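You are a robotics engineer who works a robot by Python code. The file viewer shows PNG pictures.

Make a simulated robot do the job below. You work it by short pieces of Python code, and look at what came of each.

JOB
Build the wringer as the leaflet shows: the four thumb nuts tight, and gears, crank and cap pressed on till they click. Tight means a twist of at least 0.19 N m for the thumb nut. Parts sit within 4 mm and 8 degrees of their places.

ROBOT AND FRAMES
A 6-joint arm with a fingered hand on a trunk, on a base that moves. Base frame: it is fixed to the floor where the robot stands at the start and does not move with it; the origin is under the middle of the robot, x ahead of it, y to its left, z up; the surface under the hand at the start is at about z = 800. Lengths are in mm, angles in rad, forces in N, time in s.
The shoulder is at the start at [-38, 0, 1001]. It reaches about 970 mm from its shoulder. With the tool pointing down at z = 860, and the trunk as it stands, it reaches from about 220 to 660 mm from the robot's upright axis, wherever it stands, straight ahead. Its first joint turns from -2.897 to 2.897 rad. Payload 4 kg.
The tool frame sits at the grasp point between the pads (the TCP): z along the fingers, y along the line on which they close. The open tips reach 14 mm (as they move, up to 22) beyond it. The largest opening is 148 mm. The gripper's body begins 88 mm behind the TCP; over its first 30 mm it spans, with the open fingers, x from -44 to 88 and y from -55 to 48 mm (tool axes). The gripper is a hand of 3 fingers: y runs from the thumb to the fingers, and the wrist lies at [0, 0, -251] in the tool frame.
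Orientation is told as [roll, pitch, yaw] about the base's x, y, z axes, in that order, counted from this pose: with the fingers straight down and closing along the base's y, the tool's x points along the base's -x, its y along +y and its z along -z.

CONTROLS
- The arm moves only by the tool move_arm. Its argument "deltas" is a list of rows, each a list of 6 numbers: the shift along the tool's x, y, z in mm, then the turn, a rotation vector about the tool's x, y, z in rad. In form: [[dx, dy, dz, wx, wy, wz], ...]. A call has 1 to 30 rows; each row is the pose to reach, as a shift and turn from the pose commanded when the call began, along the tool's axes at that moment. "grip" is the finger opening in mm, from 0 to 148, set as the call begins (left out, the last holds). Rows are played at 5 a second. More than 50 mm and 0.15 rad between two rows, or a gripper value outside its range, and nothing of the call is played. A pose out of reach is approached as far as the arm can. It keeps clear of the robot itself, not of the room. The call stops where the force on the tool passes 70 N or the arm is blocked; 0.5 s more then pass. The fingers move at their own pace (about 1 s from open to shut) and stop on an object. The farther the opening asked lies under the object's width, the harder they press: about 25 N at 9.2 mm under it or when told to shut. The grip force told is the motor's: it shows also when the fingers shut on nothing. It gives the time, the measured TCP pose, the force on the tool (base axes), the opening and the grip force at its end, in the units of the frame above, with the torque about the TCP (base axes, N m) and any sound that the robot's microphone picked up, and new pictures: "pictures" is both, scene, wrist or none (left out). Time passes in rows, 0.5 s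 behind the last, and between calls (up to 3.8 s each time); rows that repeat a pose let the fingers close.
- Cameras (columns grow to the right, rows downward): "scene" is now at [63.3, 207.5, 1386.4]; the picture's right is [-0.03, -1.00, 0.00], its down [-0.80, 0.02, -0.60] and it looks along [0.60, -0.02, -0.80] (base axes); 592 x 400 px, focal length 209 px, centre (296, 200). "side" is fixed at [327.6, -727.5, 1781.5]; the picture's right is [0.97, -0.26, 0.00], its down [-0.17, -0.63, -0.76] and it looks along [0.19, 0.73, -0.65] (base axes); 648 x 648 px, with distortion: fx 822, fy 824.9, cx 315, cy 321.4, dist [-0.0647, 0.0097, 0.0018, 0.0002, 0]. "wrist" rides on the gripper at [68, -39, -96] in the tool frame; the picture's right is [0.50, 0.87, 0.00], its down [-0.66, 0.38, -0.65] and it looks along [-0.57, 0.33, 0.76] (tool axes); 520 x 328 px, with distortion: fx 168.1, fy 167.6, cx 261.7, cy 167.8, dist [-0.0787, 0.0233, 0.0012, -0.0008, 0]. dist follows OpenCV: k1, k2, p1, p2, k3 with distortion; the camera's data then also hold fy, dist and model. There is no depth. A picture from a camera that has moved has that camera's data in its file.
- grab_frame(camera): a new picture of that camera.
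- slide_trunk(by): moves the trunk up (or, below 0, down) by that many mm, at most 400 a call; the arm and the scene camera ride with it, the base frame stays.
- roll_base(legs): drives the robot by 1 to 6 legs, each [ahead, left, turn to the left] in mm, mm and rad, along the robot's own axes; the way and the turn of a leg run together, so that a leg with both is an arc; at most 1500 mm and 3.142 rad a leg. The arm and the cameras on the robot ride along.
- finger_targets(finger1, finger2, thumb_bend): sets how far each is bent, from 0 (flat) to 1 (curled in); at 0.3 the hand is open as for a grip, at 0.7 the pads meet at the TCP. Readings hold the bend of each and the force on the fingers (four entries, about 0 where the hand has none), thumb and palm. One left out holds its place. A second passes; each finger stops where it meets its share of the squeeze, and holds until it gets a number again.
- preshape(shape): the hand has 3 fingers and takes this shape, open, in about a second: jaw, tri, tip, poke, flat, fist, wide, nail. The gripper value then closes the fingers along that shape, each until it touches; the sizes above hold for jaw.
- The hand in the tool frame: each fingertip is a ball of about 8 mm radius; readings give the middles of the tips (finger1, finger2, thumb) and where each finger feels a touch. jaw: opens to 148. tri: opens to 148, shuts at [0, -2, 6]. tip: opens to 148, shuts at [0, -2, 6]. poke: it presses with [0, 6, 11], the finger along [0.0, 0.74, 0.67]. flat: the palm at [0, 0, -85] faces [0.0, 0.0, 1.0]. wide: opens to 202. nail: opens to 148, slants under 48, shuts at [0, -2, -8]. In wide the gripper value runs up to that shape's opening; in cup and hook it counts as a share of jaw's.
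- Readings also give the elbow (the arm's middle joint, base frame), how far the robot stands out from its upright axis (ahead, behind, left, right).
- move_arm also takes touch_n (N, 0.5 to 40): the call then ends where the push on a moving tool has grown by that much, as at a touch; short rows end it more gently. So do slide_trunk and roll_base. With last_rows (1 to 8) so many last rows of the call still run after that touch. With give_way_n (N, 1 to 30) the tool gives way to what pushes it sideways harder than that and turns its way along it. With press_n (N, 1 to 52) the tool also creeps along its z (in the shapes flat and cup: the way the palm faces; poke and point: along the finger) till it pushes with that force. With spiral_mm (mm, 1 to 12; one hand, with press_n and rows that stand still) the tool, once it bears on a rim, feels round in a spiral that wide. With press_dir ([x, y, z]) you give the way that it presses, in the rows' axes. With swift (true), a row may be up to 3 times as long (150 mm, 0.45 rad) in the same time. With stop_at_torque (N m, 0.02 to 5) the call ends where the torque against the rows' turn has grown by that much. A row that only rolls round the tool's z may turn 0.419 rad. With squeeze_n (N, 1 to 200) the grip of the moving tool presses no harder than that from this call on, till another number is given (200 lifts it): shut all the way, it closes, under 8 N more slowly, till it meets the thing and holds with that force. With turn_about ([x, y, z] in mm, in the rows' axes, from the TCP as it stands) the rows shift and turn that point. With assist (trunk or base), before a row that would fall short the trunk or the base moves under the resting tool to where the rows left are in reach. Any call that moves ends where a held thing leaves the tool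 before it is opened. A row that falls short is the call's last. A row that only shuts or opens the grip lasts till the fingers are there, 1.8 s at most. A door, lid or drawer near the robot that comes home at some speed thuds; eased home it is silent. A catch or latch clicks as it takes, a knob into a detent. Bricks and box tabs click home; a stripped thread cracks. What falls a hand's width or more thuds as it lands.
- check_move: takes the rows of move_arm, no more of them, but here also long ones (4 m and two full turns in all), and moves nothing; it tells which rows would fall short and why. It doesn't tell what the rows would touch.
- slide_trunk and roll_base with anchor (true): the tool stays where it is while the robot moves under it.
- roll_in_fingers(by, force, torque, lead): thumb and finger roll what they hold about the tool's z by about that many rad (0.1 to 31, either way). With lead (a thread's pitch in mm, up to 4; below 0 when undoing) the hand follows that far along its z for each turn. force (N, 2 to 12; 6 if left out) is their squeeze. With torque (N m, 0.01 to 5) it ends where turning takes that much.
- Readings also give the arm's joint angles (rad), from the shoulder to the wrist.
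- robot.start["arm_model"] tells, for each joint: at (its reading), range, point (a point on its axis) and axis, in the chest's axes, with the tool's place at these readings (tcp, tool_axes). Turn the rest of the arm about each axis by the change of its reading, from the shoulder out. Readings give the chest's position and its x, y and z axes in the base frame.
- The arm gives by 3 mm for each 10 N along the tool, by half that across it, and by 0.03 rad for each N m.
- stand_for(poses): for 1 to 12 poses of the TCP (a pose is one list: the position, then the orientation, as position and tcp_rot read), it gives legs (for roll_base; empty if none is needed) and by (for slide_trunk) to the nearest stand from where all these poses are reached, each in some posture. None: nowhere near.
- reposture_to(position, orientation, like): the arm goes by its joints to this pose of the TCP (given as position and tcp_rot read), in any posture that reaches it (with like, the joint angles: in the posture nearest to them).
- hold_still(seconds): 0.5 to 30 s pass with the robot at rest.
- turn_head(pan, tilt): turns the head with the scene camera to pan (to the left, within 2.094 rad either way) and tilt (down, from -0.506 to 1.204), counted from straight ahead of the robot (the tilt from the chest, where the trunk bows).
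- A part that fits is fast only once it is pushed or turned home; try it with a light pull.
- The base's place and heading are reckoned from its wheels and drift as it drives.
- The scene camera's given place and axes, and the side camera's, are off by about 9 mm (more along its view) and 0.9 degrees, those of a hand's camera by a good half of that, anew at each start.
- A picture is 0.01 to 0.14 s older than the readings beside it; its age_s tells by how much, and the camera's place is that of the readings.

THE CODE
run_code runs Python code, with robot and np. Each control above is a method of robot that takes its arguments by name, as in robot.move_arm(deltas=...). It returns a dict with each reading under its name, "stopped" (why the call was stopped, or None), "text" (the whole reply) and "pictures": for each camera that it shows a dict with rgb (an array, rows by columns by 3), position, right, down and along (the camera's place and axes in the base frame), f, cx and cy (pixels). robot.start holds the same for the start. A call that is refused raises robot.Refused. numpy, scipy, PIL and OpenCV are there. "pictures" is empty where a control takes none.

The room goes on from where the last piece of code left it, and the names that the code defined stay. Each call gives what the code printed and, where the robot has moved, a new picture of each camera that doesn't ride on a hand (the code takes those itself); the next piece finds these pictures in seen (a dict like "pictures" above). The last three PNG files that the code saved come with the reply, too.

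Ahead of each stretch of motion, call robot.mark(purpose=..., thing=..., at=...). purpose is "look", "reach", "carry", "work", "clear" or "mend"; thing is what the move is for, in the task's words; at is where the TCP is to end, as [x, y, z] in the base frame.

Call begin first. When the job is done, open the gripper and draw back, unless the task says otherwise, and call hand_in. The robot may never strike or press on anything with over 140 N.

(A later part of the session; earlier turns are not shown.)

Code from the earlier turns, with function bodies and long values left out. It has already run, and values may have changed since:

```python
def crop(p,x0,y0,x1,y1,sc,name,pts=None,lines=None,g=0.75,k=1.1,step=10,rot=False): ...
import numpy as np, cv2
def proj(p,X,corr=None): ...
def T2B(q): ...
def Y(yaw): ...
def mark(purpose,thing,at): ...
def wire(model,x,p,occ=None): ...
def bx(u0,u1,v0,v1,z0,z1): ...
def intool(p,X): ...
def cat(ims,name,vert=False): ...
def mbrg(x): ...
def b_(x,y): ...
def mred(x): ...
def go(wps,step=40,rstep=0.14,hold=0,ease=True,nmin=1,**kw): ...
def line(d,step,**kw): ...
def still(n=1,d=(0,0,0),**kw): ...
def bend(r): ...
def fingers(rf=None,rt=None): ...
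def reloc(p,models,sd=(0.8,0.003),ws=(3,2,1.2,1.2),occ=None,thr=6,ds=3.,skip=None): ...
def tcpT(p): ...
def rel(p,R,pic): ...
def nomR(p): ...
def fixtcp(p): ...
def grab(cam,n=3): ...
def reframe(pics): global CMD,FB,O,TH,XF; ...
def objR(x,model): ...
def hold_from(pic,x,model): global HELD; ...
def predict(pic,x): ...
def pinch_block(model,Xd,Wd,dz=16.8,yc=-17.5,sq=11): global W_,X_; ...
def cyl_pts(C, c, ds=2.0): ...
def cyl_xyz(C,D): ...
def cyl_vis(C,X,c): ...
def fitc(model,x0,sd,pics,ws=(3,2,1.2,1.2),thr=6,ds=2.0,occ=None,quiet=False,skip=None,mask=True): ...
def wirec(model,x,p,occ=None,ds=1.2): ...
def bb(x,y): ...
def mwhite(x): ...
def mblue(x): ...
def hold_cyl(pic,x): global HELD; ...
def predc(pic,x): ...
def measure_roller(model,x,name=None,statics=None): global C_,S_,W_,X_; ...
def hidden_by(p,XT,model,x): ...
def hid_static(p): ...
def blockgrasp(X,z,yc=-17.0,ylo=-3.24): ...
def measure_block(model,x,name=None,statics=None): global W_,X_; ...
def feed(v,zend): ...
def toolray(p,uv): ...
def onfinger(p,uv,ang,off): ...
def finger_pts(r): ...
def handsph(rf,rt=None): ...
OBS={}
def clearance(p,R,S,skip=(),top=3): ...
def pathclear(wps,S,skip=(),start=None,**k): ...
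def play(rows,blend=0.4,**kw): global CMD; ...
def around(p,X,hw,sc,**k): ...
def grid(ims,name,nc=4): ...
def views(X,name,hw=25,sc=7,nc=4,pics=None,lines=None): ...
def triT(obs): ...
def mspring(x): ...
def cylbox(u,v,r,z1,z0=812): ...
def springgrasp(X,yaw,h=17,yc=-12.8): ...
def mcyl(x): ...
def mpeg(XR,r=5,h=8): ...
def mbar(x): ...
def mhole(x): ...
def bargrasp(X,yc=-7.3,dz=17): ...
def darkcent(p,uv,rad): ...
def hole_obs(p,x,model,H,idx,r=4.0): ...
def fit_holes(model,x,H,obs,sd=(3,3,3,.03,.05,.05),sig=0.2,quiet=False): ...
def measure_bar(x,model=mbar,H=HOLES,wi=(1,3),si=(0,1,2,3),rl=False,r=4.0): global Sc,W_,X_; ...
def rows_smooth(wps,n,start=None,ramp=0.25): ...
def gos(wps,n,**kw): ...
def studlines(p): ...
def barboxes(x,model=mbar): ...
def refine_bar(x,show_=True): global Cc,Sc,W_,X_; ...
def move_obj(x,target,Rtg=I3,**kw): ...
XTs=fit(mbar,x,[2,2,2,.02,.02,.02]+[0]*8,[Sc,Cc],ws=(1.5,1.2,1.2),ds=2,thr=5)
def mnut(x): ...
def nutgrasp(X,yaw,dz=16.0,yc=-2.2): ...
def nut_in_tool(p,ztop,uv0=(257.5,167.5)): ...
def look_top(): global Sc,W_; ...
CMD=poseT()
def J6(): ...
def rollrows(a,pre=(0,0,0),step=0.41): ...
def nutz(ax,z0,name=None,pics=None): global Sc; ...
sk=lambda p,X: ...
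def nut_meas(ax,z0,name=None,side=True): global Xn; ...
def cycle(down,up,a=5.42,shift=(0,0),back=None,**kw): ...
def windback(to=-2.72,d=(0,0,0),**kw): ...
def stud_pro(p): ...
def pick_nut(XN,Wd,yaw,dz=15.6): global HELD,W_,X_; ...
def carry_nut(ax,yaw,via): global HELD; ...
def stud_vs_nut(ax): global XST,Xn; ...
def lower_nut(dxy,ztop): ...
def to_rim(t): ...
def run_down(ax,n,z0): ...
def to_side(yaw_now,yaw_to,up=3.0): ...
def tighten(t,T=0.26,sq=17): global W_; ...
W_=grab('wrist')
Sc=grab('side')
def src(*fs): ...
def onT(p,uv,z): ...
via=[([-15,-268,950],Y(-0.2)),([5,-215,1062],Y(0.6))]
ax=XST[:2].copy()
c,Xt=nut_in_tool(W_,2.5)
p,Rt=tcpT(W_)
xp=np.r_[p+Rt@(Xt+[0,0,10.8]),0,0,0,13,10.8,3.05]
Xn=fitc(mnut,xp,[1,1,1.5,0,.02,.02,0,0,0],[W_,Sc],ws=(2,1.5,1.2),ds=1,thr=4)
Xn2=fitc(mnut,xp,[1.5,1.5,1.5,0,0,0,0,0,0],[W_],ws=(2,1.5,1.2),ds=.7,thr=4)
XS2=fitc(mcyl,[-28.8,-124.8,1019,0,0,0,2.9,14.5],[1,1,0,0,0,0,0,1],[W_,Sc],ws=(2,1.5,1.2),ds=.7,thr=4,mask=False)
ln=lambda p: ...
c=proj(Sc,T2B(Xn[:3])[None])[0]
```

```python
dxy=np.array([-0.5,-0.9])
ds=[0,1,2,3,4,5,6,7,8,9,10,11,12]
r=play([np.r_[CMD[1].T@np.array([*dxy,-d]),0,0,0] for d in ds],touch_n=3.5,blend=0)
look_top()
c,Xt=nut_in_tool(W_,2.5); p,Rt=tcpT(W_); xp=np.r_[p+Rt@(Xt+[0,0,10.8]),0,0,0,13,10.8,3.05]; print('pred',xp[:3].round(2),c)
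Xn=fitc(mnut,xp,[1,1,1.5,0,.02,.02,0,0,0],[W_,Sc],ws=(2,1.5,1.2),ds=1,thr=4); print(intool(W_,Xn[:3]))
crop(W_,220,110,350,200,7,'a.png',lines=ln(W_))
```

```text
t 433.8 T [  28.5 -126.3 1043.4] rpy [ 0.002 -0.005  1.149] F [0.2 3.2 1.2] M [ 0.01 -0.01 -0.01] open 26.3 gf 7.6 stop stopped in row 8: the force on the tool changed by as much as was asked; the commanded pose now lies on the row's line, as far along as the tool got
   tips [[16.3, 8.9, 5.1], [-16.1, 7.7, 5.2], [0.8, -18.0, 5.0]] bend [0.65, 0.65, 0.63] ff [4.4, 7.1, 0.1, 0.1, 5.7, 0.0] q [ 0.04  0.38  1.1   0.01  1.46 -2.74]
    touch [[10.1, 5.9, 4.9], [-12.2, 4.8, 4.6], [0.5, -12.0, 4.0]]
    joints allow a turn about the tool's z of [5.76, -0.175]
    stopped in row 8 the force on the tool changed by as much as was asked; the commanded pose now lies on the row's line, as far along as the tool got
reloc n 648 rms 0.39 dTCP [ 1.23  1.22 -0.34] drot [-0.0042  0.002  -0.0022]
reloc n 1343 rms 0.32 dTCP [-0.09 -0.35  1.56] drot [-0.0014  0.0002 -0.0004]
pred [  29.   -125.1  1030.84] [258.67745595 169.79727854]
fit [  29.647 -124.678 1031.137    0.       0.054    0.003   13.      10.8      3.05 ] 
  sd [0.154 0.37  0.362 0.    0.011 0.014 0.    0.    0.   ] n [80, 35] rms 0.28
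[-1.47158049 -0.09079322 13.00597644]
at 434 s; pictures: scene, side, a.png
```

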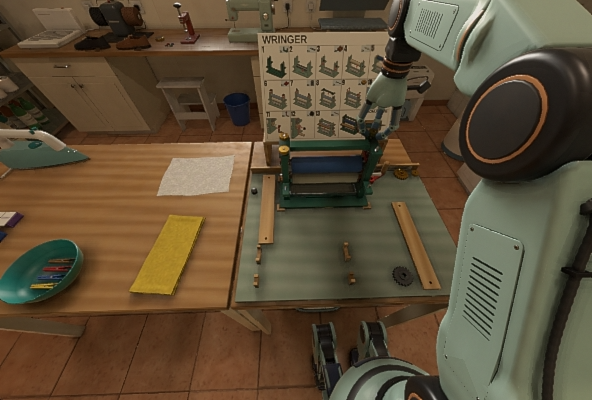

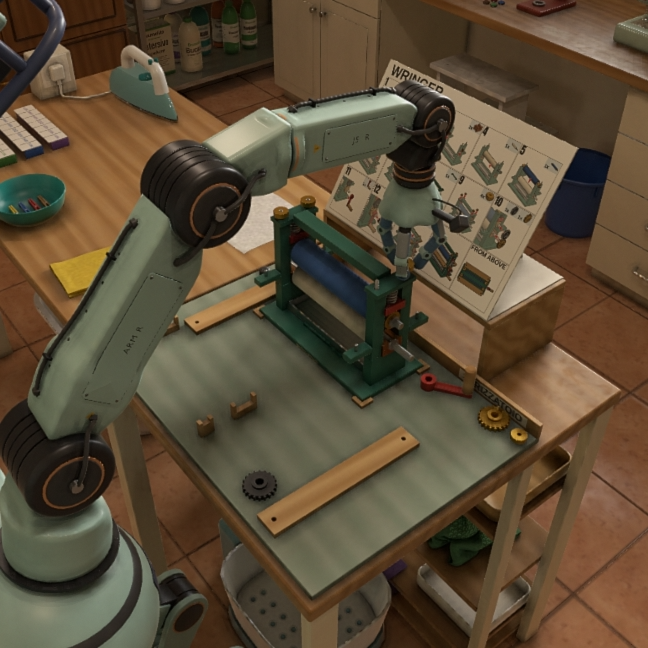

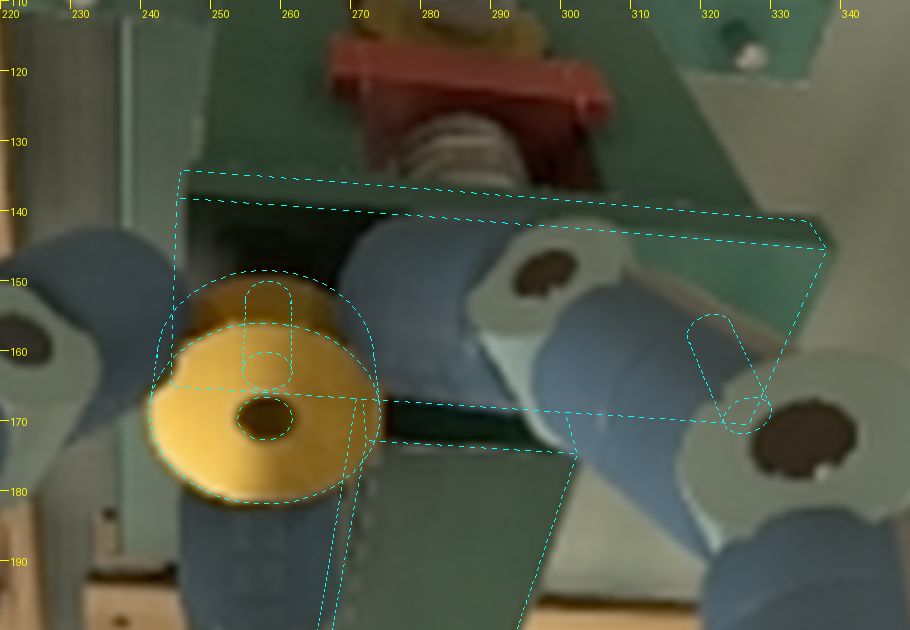

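```python
dxy=np.array([0.3,1.1])
ds=[0.5,1.5,2.7,3.9,5,6,7,8]
r=play([np.r_[CMD[1].T@np.array([*dxy,-d]),0,0,0] for d in ds],touch_n=3.5,blend=0)
look_top()
c,Xt=nut_in_tool(W_,2.5); p,Rt=tcpT(W_); xp=np.r_[p+Rt@(Xt+[0,0,10.8]),0,0,0,13,10.8,3.05]; print('pred',xp[:3].round(2),c)
Xn=fitc(mnut,xp,[1,1,1.5,0,.02,.02,0,0,0],[W_,Sc],ws=(2,1.5,1.2),ds=1,thr=4); print(intool(W_,Xn[:3]))
crop(W_,220,110,350,200,7,'a.png',lines=ln(W_))
```

```text
t 435.9 T [  28.8 -124.1 1038.9] rpy [ 0.002 -0.004  1.146] F [0.9 1.5 1.9] M [ 0.01 -0.03  0.  ] open 25.3 gf 7.9 stop stopped in row 8: the force on the tool changed by as much as was asked; the commanded pose now lies on the row's line, as far along as the tool got
   tips [[16.7, 8.3, 4.4], [-16.1, 7.7, 5.2], [0.2, -18.4, 3.8]] bend [0.64, 0.65, 0.63] ff [4.5, 6.4, 0.0, 0.0, 6.4, 0.1] q [ 0.03  0.38  1.11  0.01  1.45 -2.74]
    touch [[11.8, 5.3, 4.7], [-10.8, 5.7, 5.1], [-0.8, -11.8, 3.4]]
    joints allow a turn about the tool's z of [5.76, -0.175]
    stopped in row 8 the force on the tool changed by as much as was asked; the commanded pose now lies on the row's line, as far along as the tool got
reloc n 636 rms 0.4 dTCP [ 0.44  0.05 -0.48] drot [ 0.0053  0.0033 -0.0034]
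reloc n 1356 rms 0.31 dTCP [-0.1  -0.42  1.38] drot [-0.0011 -0.0001 -0.0001]
pred [  29.16 -124.8  1024.11] [258.92606965 169.79172595]
fit [  29.66  -124.366 1023.839    0.       0.036    0.007   13.      10.8      3.05 ] 
  sd [0.16  0.418 0.407 0.    0.011 0.016 0.    0.    0.   ] n [78, 32] rms 0.31
[-1.40435683  0.24302004 13.57205658]
at 436 s; pictures: scene, side, a.png
```

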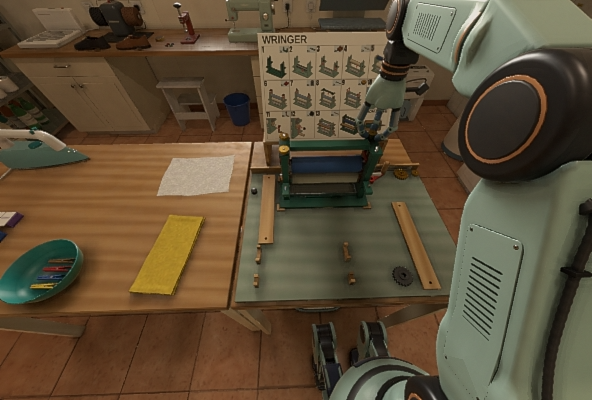

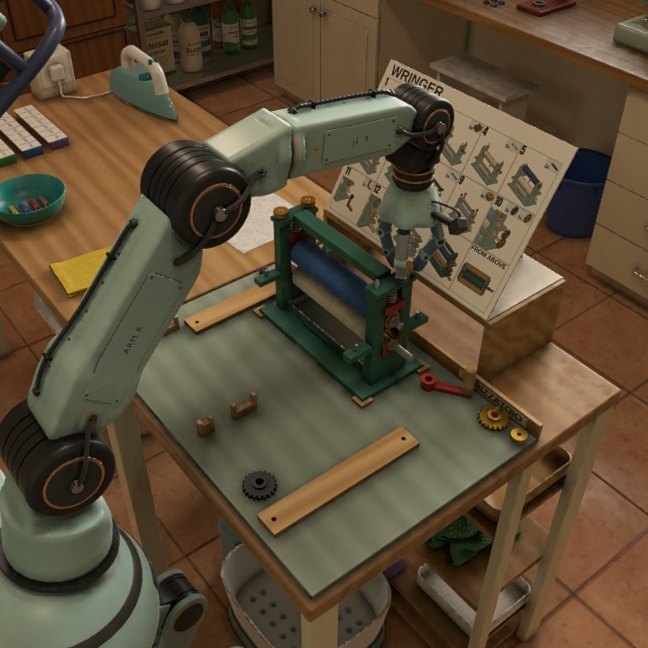

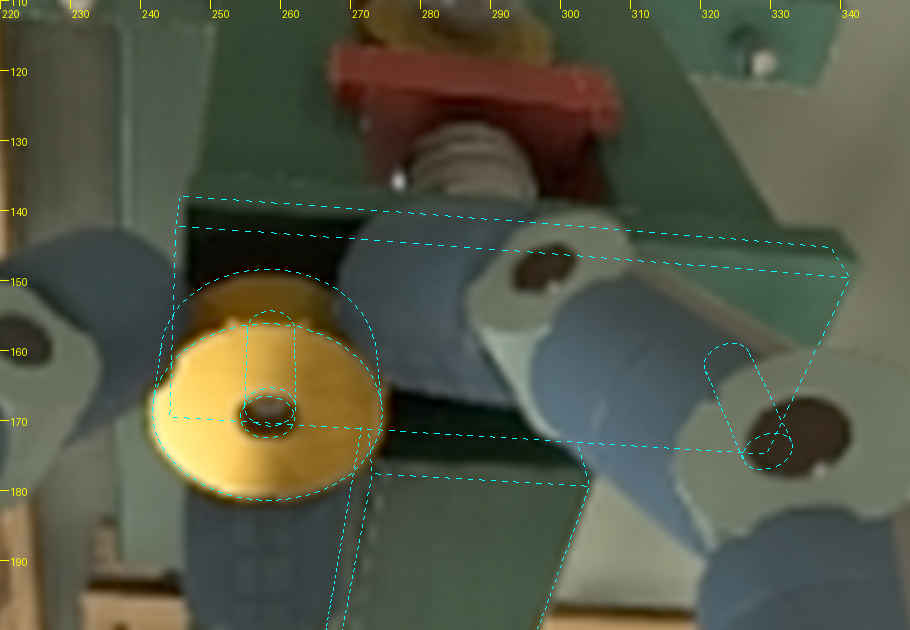

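```python
t=np.array([-1.0,0.0,13.4])
def to_rim2(t,tz=27.6,op=17):
    mark('work','thumb nut',CMD[0]+[0,0,-4])
    up=tz-t[2]; dx,dy=t[0]+0.4,t[1]+0.5
    r=play([[0,0,0,0,0,0]]*2+[[dx*.5,dy*.5,-up*.5,0,0,0],[dx,dy,-up,0,0,0]],grip=31,blend=0)
    r=play([[0,0,0,0,0,0]]*2,grip=op,blend=0)
    return r
r=to_rim2(t)
W_=grab('wrist'); a=crop(W_,215,120,305,200,6,None)
Xn=fitc(mnut,[29.4,-125,1025.5,0,0,0,13,10.8,3.05],[.7,.7,2,0,0,0,0,0,0],[W_],ws=(3,2,1.5,1.2),ds=.7,thr=4); print(intool(W_,Xn[:3]))
b=crop(W_,215,120,305,200,6,None,lines=wirec(mnut,Xn,W_)); grid([a,b],'a.png'); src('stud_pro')
```

```text
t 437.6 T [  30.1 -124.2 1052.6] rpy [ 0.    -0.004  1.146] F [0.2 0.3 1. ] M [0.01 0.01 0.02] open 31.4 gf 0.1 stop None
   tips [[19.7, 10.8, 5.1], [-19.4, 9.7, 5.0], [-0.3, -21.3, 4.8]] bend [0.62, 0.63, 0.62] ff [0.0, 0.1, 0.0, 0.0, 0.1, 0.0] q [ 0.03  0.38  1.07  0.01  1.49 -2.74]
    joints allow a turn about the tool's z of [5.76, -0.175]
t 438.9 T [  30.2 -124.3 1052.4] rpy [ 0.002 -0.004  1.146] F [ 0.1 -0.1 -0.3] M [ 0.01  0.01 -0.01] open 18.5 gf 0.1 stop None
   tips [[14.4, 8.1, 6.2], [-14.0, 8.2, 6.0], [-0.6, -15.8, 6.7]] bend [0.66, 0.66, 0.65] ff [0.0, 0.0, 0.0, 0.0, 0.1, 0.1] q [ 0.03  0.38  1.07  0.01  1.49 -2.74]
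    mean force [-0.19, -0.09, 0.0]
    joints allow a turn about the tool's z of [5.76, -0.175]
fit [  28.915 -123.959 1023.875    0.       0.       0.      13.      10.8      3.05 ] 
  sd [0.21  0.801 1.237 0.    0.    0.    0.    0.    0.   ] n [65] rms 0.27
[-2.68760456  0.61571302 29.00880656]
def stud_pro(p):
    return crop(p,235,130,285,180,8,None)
at 439 s; pictures: scene, side, a.png
```

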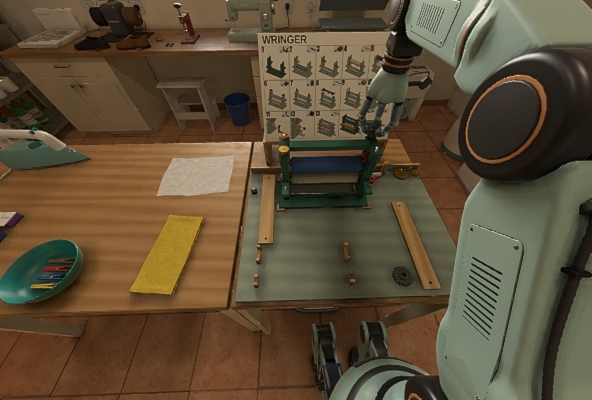

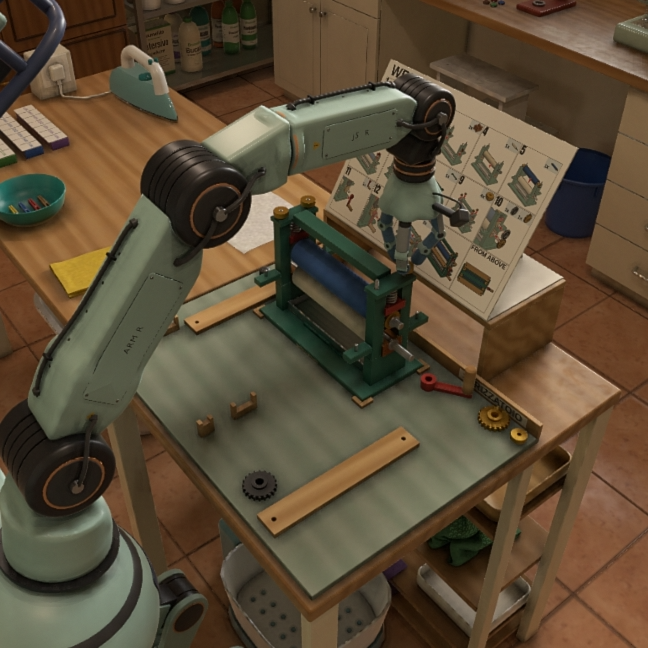

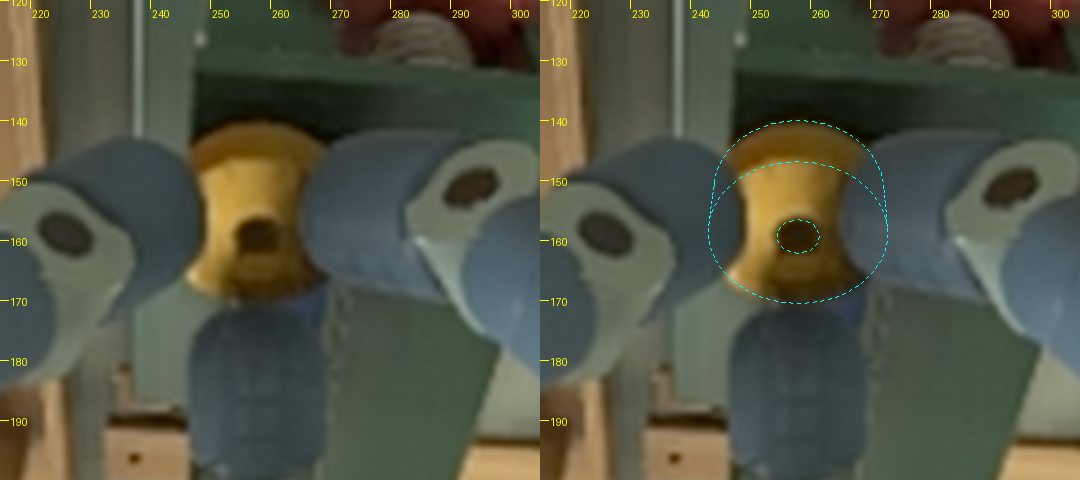

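```python
ax=np.array([29.5,-124.9])
t=nut_meas(ax,1025.5,'a.png',side=False)
print(tcpT(W_)[0],CMD[0])
o,d=toolray(W_,darkcent(W_,(258,159.3),5.2))
for z in(14,15,16,17,18): print(z+10.8,(o+d*(z-o[2])/d[2]).round(2))
crop(W_,200,100,350,200,7,'b.png',lines=wire(mbar,XTs,W_)+wirec(mnut,Xn,W_))
```

```text
reloc n 654 rms 0.4 dTCP [0.75 1.77 0.6 ] drot [-0.005   0.0018  0.0008]
reloc n 1364 rms 0.31 dTCP [-0.14 -0.4   1.45] drot [-0.0014 -0.0002 -0.0002]
nut [  29.63 -123.44 1026.17] in tool [-1.69  0.15 27.3 ]
[  29.10143699 -124.99903454 1053.47366147] [  28.61935131 -123.44829343 1053.10325799]
24.8 [ 0.22 -0.41 14.  ]
25.8 [-0.46 -0.04 15.  ]
26.8 [-1.14  0.33 16.  ]
27.8 [-1.83  0.71 17.  ]
28.8 [-2.51  1.08 18.  ]
at 439 s; pictures: a.png, b.png
```

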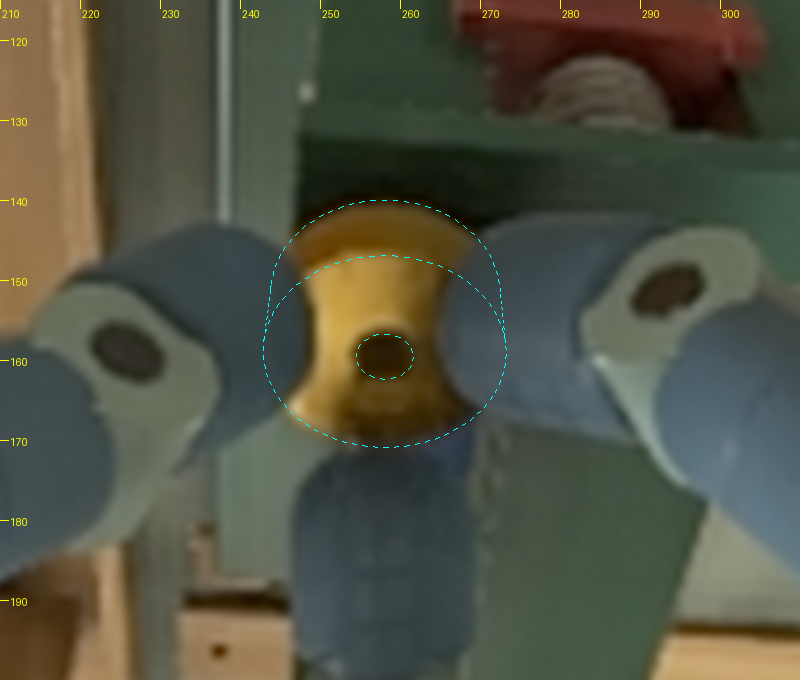

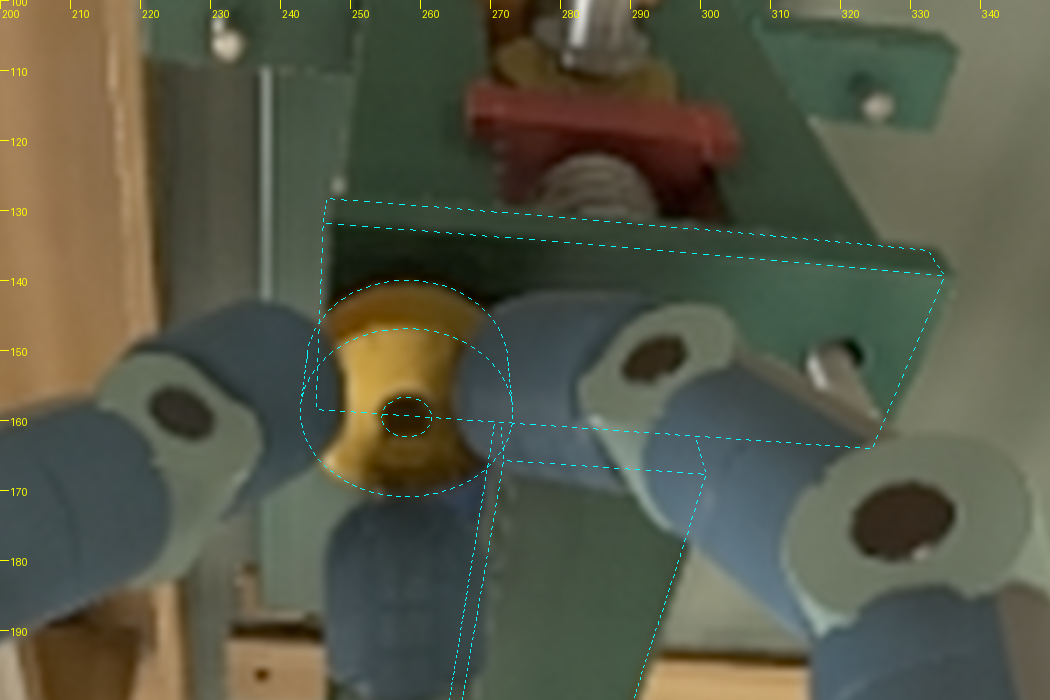

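```python
pre=[-0.4,0.3,5.8]; a=min(5.42,2.72-J6())
r=play([[*pre,0,0,0]]*2+rollrows(a,pre,0.418),blend=0)
W_=grab('wrist'); crop(W_,215,120,305,200,7,'a.png')
```

```text
t 442.3 T [  29.9 -124.8 1049.2] rpy [-0.001  0.002  2.017] F [ 1.  -0.1  5.6] M [0.01 0.02 0.02] open 18.5 gf 0.0 stop None
   tips [[14.5, 8.3, 6.1], [-15.0, 7.9, 6.1], [-0.2, -16.8, 5.8]] bend [0.65, 0.65, 0.65] ff [2.0, 2.3, 0.0, 0.0, 1.3, 0.1] q [0.03 0.38 1.08 0.   1.48 2.68]
    touch [[10.4, 6.6, 11.5], [-9.7, 6.4, 11.2], [-0.8, -13.0, 10.6]]
    joints allow a turn about the tool's z of [0.175, -5.585]
at 442 s; pictures: scene, side, a.png
```

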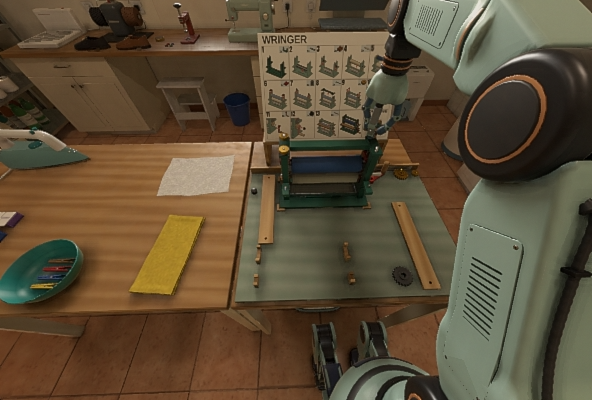

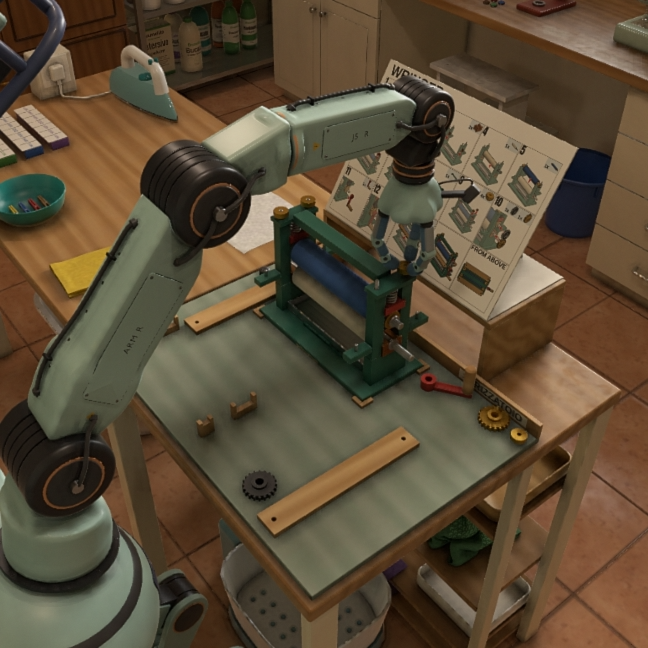

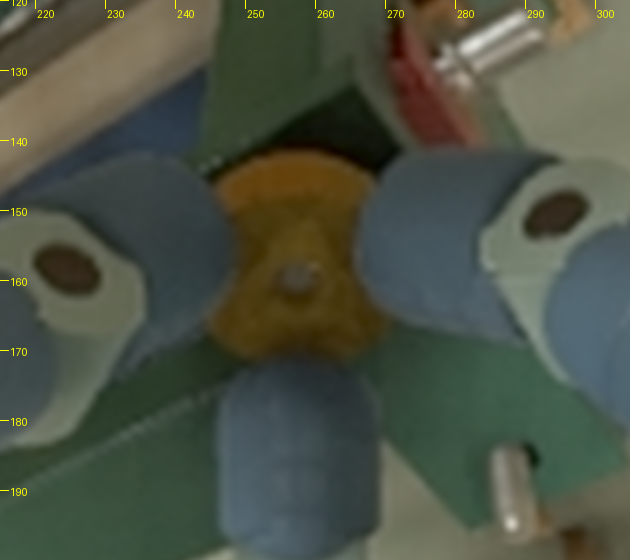

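```python
def cycle2(up=6.0,feed=0.87,a=5.42,**kw):
    n=int(np.ceil(a/0.418)); pu=[0,0,-up]; pd=[0,0,feed]
    rows=[[*pu,0,0,0]]*2+[[*pu,0,0,-a*(i+1)/n] for i in range(n)]+[[*pd,0,0,-a]]*2+[[*pd,0,0,-a+a*(i+1)/n] for i in range(n)]
    return play(rows,blend=0,**kw)
ims=[stud_pro(W_)]
for i in range(3):
    r=cycle2()
    W_=grab('wrist'); ims.append(stud_pro(W_))
    if r['stopped'] or abs(r['moment'][2])>0.06 or r['contact_force'][2]>12: break
grid(ims,'b.png')
t=nut_meas(ax,1023,'a.png',side=True)
```

```text
t 449.2 T [  29.7 -124.9 1047.1] rpy [-0.003  0.002  2.019] F [ 1.6 -0.7  4.6] M [-0.01 -0.02  0.01] open 17.5 gf 0.1 stop None
   tips [[13.3, 8.9, 6.4], [-15.0, 7.9, 6.1], [-0.2, -16.8, 5.8]] bend [0.65, 0.65, 0.66] ff [1.3, 2.3, 0.1, 0.0, 3.2, 0.1] q [0.03 0.38 1.09 0.01 1.47 2.67]
    touch [[10.1, 6.9, 11.3], [-10.5, 5.8, 10.8], [0.5, -13.2, 10.9]]
    joints allow a turn about the tool's z of [0.175, -5.585]
t 455.8 T [  29.5 -124.9 1045.9] rpy [0.001 0.003 2.018] F [1.  0.3 4.7] M [-0.01 -0.06  0.03] open 17.9 gf 0.0 stop None
   tips [[14.5, 8.2, 5.8], [-15.0, 7.9, 6.1], [-0.2, -16.8, 5.8]] bend [0.65, 0.65, 0.65] ff [2.7, 1.6, 0.0, 0.0, 2.5, 0.0] q [0.03 0.39 1.08 0.   1.48 2.67]
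    touch [[11.2, 6.1, 11.0], [-11.6, 5.6, 10.9], [-0.1, -13.2, 11.2]]
    joints allow a turn about the tool's z of [0.175, -5.585]
t 462.3 T [  28.8 -124.9 1045.3] rpy [-0.001 -0.001  2.015] F [0.8 0.1 4.2] M [-0.02 -0.03  0.  ] open 18.6 gf 0.1 stop None
   tips [[14.5, 8.2, 5.8], [-15.0, 7.9, 6.1], [-0.2, -16.8, 5.8]] bend [0.65, 0.65, 0.65] ff [3.0, 1.4, 0.0, 0.0, 2.7, 0.1] q [0.03 0.38 1.09 0.   1.47 2.68]
    touch [[10.9, 6.7, 9.5], [-10.9, 4.9, 9.5], [0.8, -12.9, 9.9]]
    joints allow a turn about the tool's z of [0.175, -5.585]
reloc n 888 rms 0.41 dTCP [ 0.32  1.46 -1.25] drot [0.0055 0.0009 0.0117]
reloc n 1334 rms 0.31 dTCP [-0.05 -0.32  1.3 ] drot [-0.001  -0.0002 -0.0001]
nut [  29.92 -124.05 1023.28] in tool [-0.53 -1.95 21.81]
at 462 s; pictures: scene, side, b.png, a.png
```

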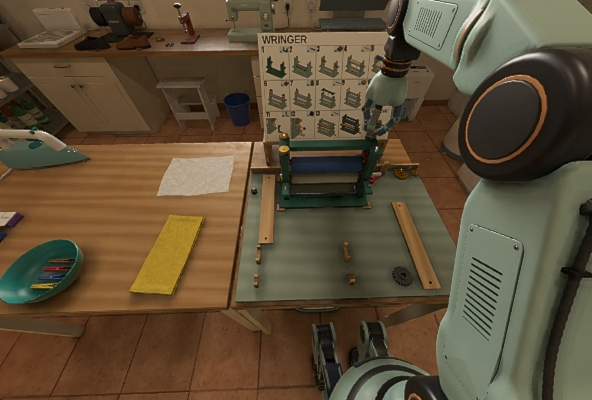

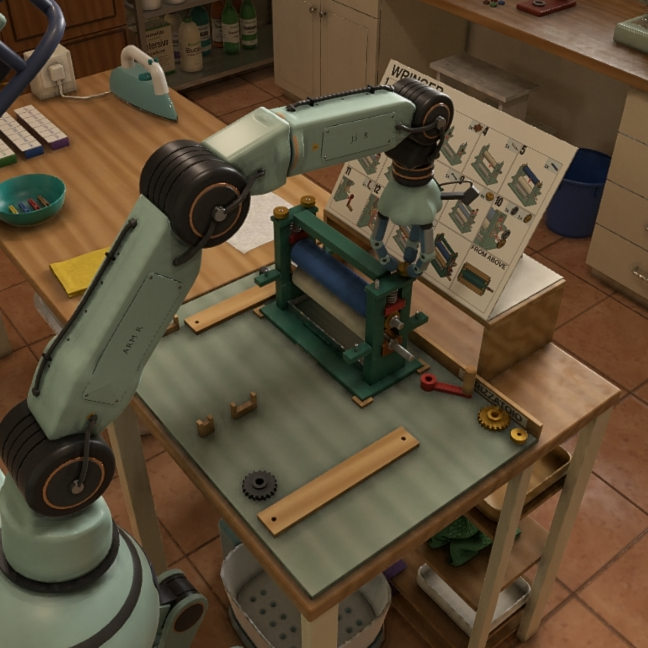

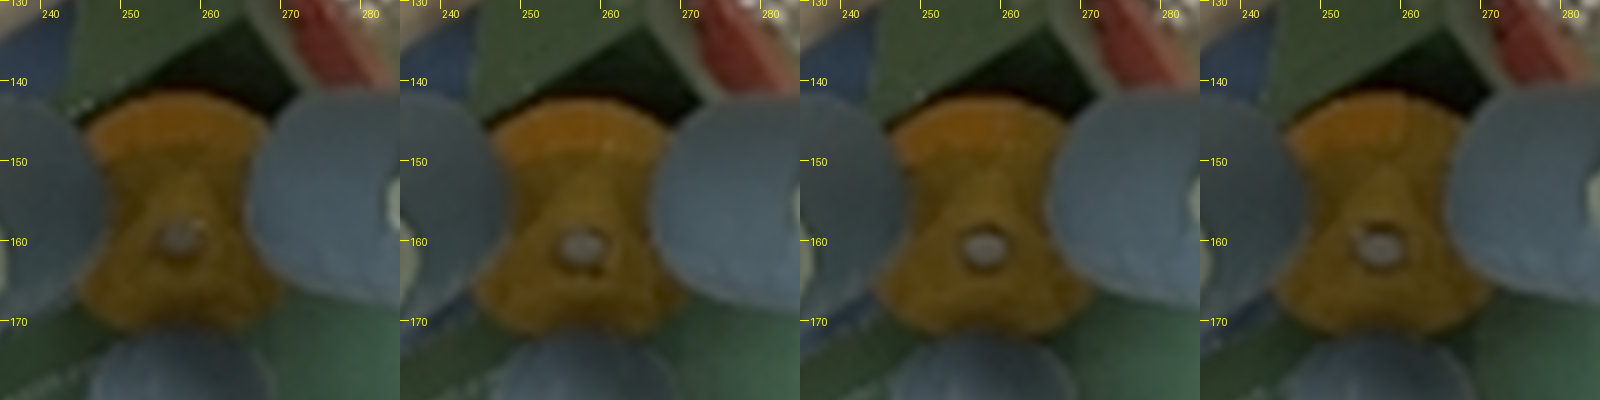

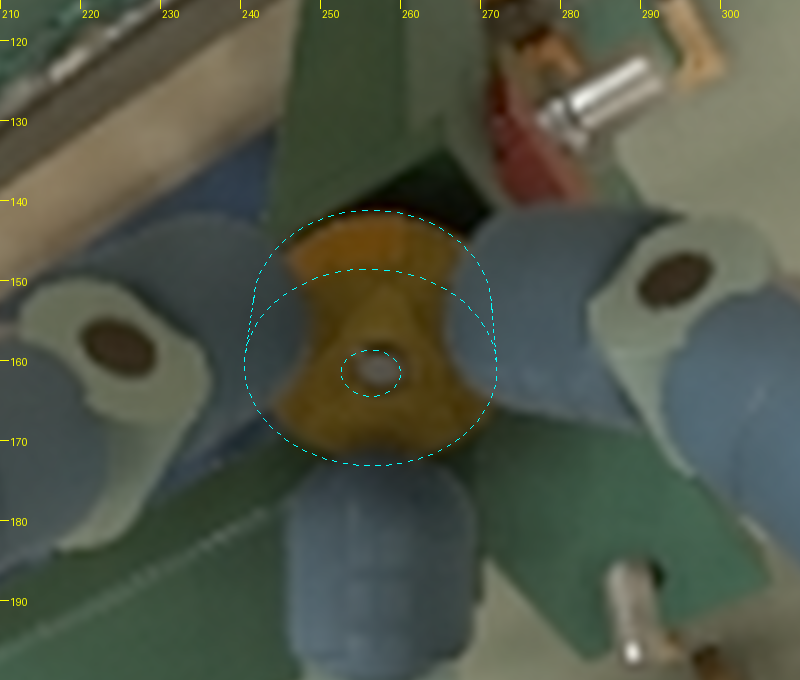

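```python
ims=[stud_pro(W_)]
r=cycle2()
W_=grab('wrist'); ims.append(stud_pro(W_))
def cycle3(b,a,up=6.0,feed=0.87,**kw):
    n=int(np.ceil(b/0.418)); m=int(np.ceil(a/0.418)); pu=[0,0,-up]; pd=[0,0,feed]
    rows=[[*pu,0,0,0]]*2+[[*pu,0,0,-b*(i+1)/n] for i in range(n)]+[[*pd,0,0,-b]]*2+[[*pd,0,0,-b+a*(i+1)/m] for i in range(m)]
    return play(rows,blend=0,**kw)
if not r['stopped'] and abs(r['moment'][2])<0.07:
    r=cycle3(5.42,4.0)
    W_=grab('wrist'); ims.append(stud_pro(W_))
grid(ims,'b.png')
t=nut_meas(ax,1021.5,'a.png',side=True)
```

```text
t 468.8 T [  28.1 -124.8 1046.8] rpy [-0.001 -0.001  2.019] F [-0.9 -1.4  7. ] M [-0.01  0.01  0.06] open 19.7 gf 7.9 stop None
   tips [[13.3, 5.2, 4.3], [-11.6, 9.0, 3.6], [-0.3, -12.5, 4.2]] bend [0.67, 0.67, 0.65] ff [7.9, 5.4, 0.0, 0.0, 4.6, 0.1] q [0.03 0.38 1.09 0.01 1.47 2.67]
    touch [[11.9, 3.8, 12.1], [-10.4, 7.5, 12.6], [0.7, -12.9, 11.8]]
    joints allow a turn about the tool's z of [0.175, -5.585]
t 470.2 T [  29.  -124.3 1049. ] rpy [-0.002  0.003  2.538] F [0.1 0.2 0.2] M [-0.01  0.02 -0.01] open 17.8 gf 0.0 stop stopped in row 5: the held thing left the tool; the commanded pose is now the measured one
   tips [[13.2, 8.2, 6.5], [-15.8, 9.1, 5.3], [0.1, -16.0, 5.8]] bend [0.66, 0.65, 0.65] ff [0.0, 0.0, 0.0, 0.0, 0.0, 0.0] q [0.03 0.38 1.09 0.   1.48 2.15]
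    joints allow a turn about the tool's z of [0.698, -5.061]
    stopped in row 5 the held thing left the tool; the commanded pose is now the measured one
reloc n 979 rms 0.45 dTCP [ 0.36  0.78 -0.71] drot [0.001  0.0031 0.0039]
reloc n 1345 rms 0.31 dTCP [-0.05 -0.38  1.3 ] drot [-0.0011 -0.0002 -0.0002]
nut [  29.85 -124.38 1023.15] in tool [ 0.23 -0.97 25.77]
at 470 s; pictures: scene, side, b.png, a.png
```

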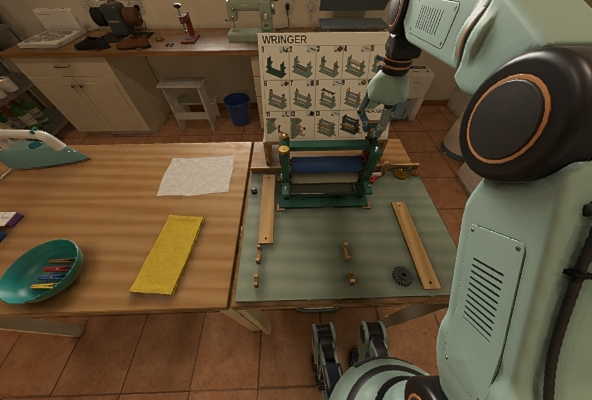

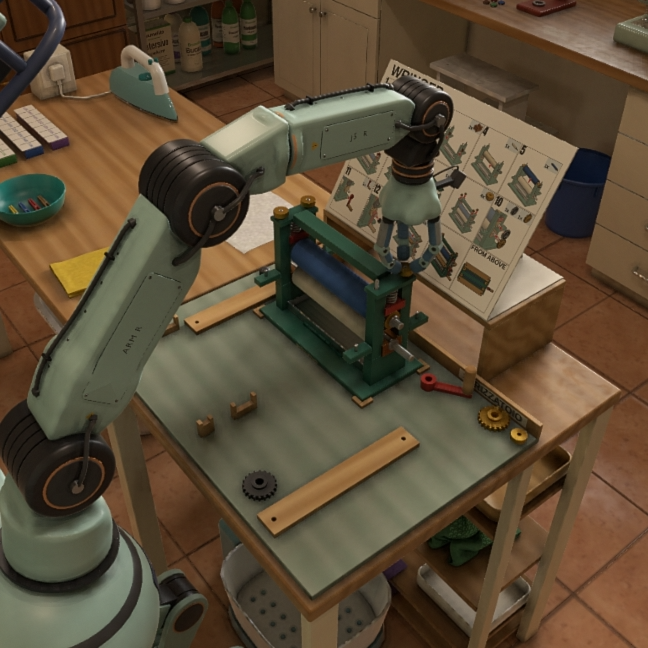

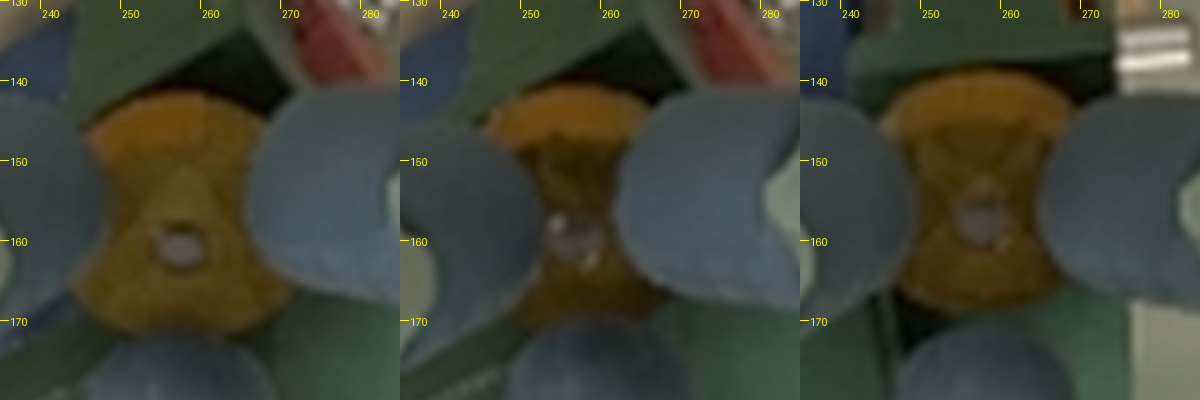

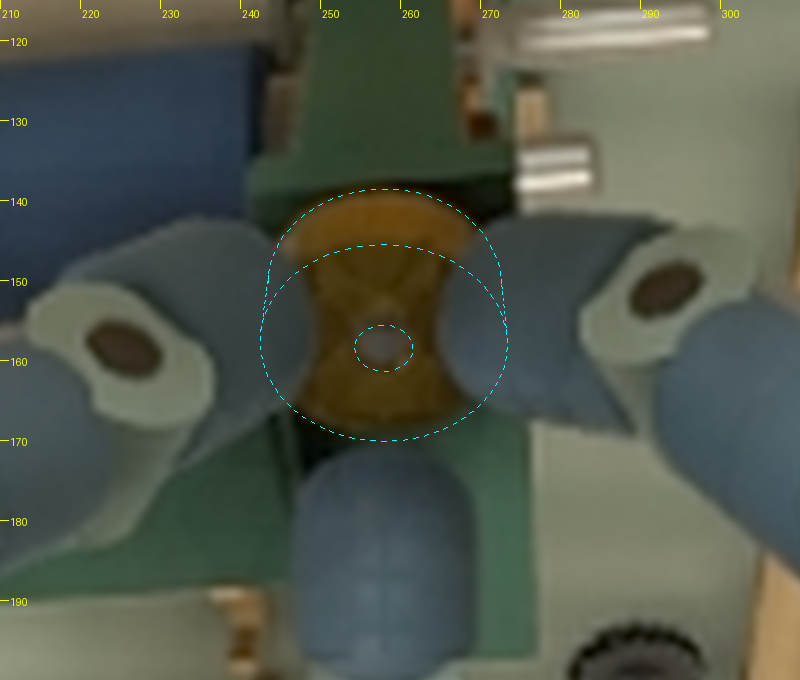

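```python
r=play(rollrows(2.538-3.38,(0,0,-1),0.3),grip=35,blend=0)
t=nut_meas(ax,1022,'a.png',side=True)
crop(W_,200,100,350,200,7,'b.png',lines=wire(mbar,XTs,W_)+wirec(mnut,Xn,W_))
```

```text
t 471.1 T [  28.8 -124.5 1050.9] rpy [ 0.     0.006 -2.901] F [ 0.7  0.  -0.5] M [0.02 0.01 0.  ] open 36.0 gf 0.0 stop None
   tips [[22.0, 13.2, 6.0], [-21.9, 12.6, 6.7], [0.1, -24.8, 5.6]] bend [0.61, 0.61, 0.6] ff [0.1, 0.0, 0.0, 0.0, 0.0, 0.0] q [0.03 0.38 1.09 0.01 1.48 1.31]
    joints allow a turn about the tool's z of [1.571, -4.189]
reloc n 527 rms 0.41 dTCP [-0.79  0.43 -1.87] drot [-0.0036  0.0015 -0.012 ]
reloc n 1361 rms 0.31 dTCP [-0.12 -0.44  1.48] drot [-0.0015 -0.0002 -0.0002]
nut [  29.31 -124.41 1021.28] in tool [ 0.9  -0.63 26.88]
at 471 s; pictures: scene, side, a.png, b.png
```

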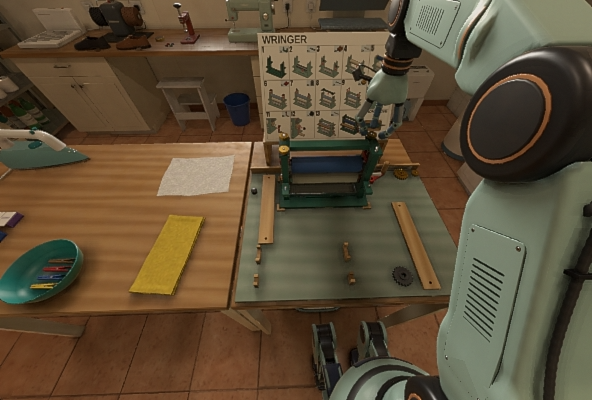

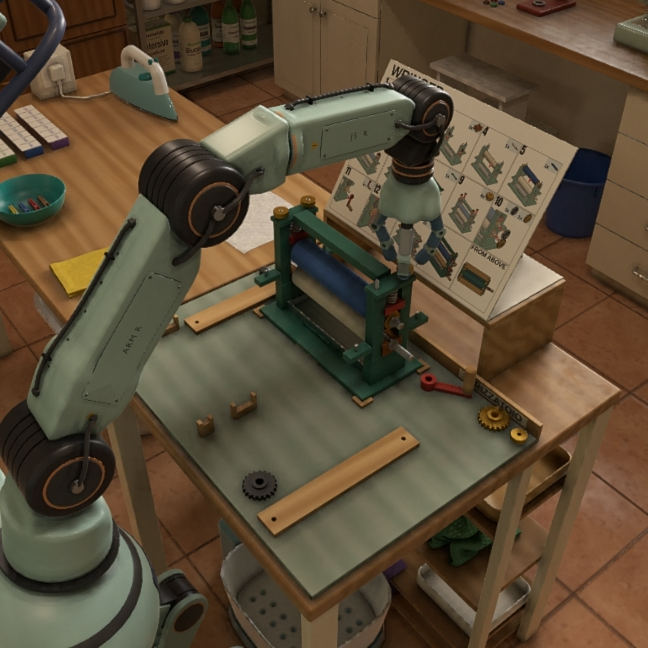

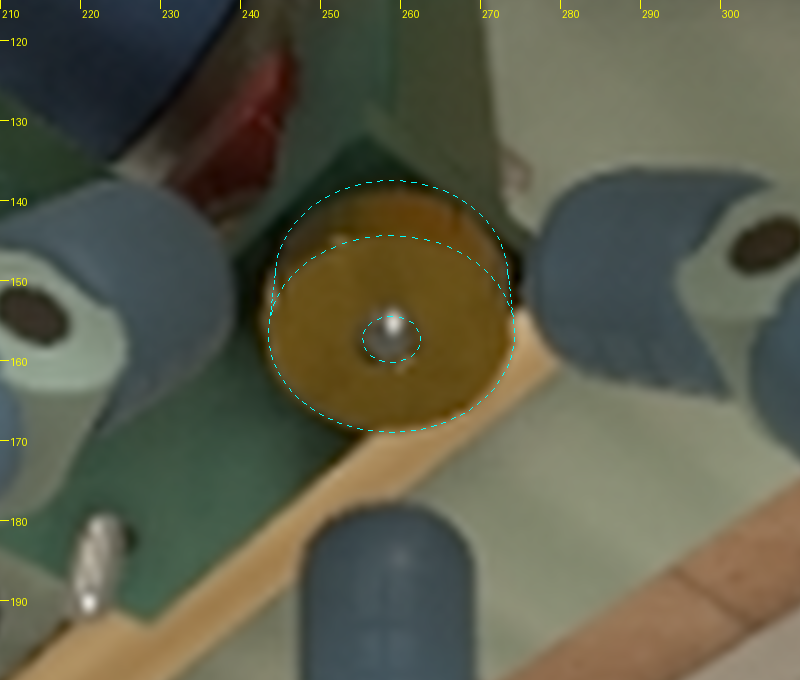

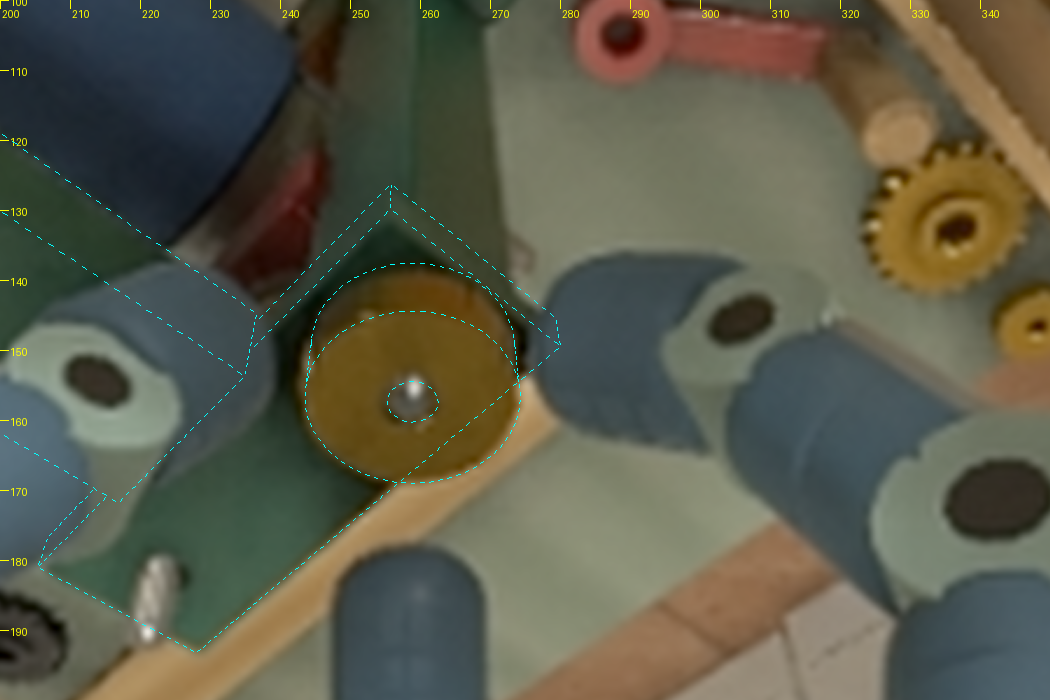

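```python
def tighten2(t,T=0.26,sq=24,rot=0.06,n=18,tz=13.2):
    global W_
    dx,dy,dz=t[0]+0.4,t[1]+0.5,t[2]-tz
    r=play([[dx*.7,dy*.7,dz*.35,0,0,rot*.6],[dx,dy,dz*.65,0,0,rot],[dx,dy,dz*.85,0,0,rot],[dx,dy,dz,0,0,rot]],touch_n=3,blend=0)
    r=play([[0,0,0,0,0,0]],grip=6,squeeze_n=sq,blend=0)
    W_=grab('wrist'); a=crop(W_,200,115,320,215,6,None)
    if min(r['finger forces'][i] for i in(0,1,4))<9: grid([a],'a.png'); return r
    j0=J6(); m0=r['moment'][2]
    r=play([[0,0,0,0,0,0.05*(i+1)] for i in range(n)],stop_at_torque=T,blend=0); print('turned',round(J6()-j0,3),'M',m0,'->',r['moment'][2])
    W_=grab('wrist'); grid([a,crop(W_,200,115,320,215,6,None)],'a.png'); return r
mark('work','thumb nut',[29.4,-124.9,1034.5])
r=tighten2(np.array([0.1,-0.2,28.3]))
```

```text
t 472.3 T [  28.9 -124.  1036. ] rpy [ 0.002  0.002 -2.964] F [-0.4 -0.9  2. ] M [-0.04  0.07  0.  ] open 35.7 gf 0.1 stop None
   tips [[22.0, 13.2, 6.0], [-22.1, 12.5, 5.8], [0.1, -24.8, 5.6]] bend [0.61, 0.61, 0.6] ff [0.1, 0.1, 0.1, 0.0, 0.1, 0.0] q [0.03 0.38 1.12 0.   1.44 1.37]
    joints allow a turn about the tool's z of [1.571, -4.363]
t 473.5 T [  29.1 -123.7 1035.6] rpy [ 0.002  0.002 -2.964] F [-0.2  0.6  1.6] M [ 0.03 -0.01  0.03] open 16.4 gf 17.5 stop None
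   tips [[12.8, 6.2, 5.1], [-11.3, 7.7, 3.6], [-0.4, -14.0, 4.9]] bend [0.67, 0.68, 0.66] ff [16.4, 15.3, 0.0, 0.0, 16.6, 0.0] q [0.03 0.38 1.13 0.01 1.44 1.37]
    mean force [-0.25, -0.06, 1.48]
    touch [[11.1, 4.3, 4.6], [-9.9, 6.9, 3.7], [-0.2, -13.5, 5.0]]
    joints allow a turn about the tool's z of [1.571, -4.363]
t 478.0 T [  29.7 -117.9 1035. ] rpy [-0.007 -0.001  2.424] F [-0.8 12.8  0.8] M [ 0.04 -0.06  0.14] open 11.7 gf 18.7 stop None
   tips [[9.2, -14.0, -1.3], [0.2, 15.8, 2.3], [-0.2, -10.0, 4.0]] bend [0.74, 0.71, 0.67] ff [21.8, 17.5, 0.0, 0.1, 27.3, 0.0] q [0.02 0.38 1.13 0.01 1.43 2.27]
    touch [[10.4, -10.2, 4.0], [-0.1, 14.1, 2.9], [1.5, -10.2, 3.9]]
    joints allow a turn about the tool's z of [0.698, -5.236]
turned 0.899 M 0.03 -> 0.14
at 478 s; pictures: scene, side, a.png
```

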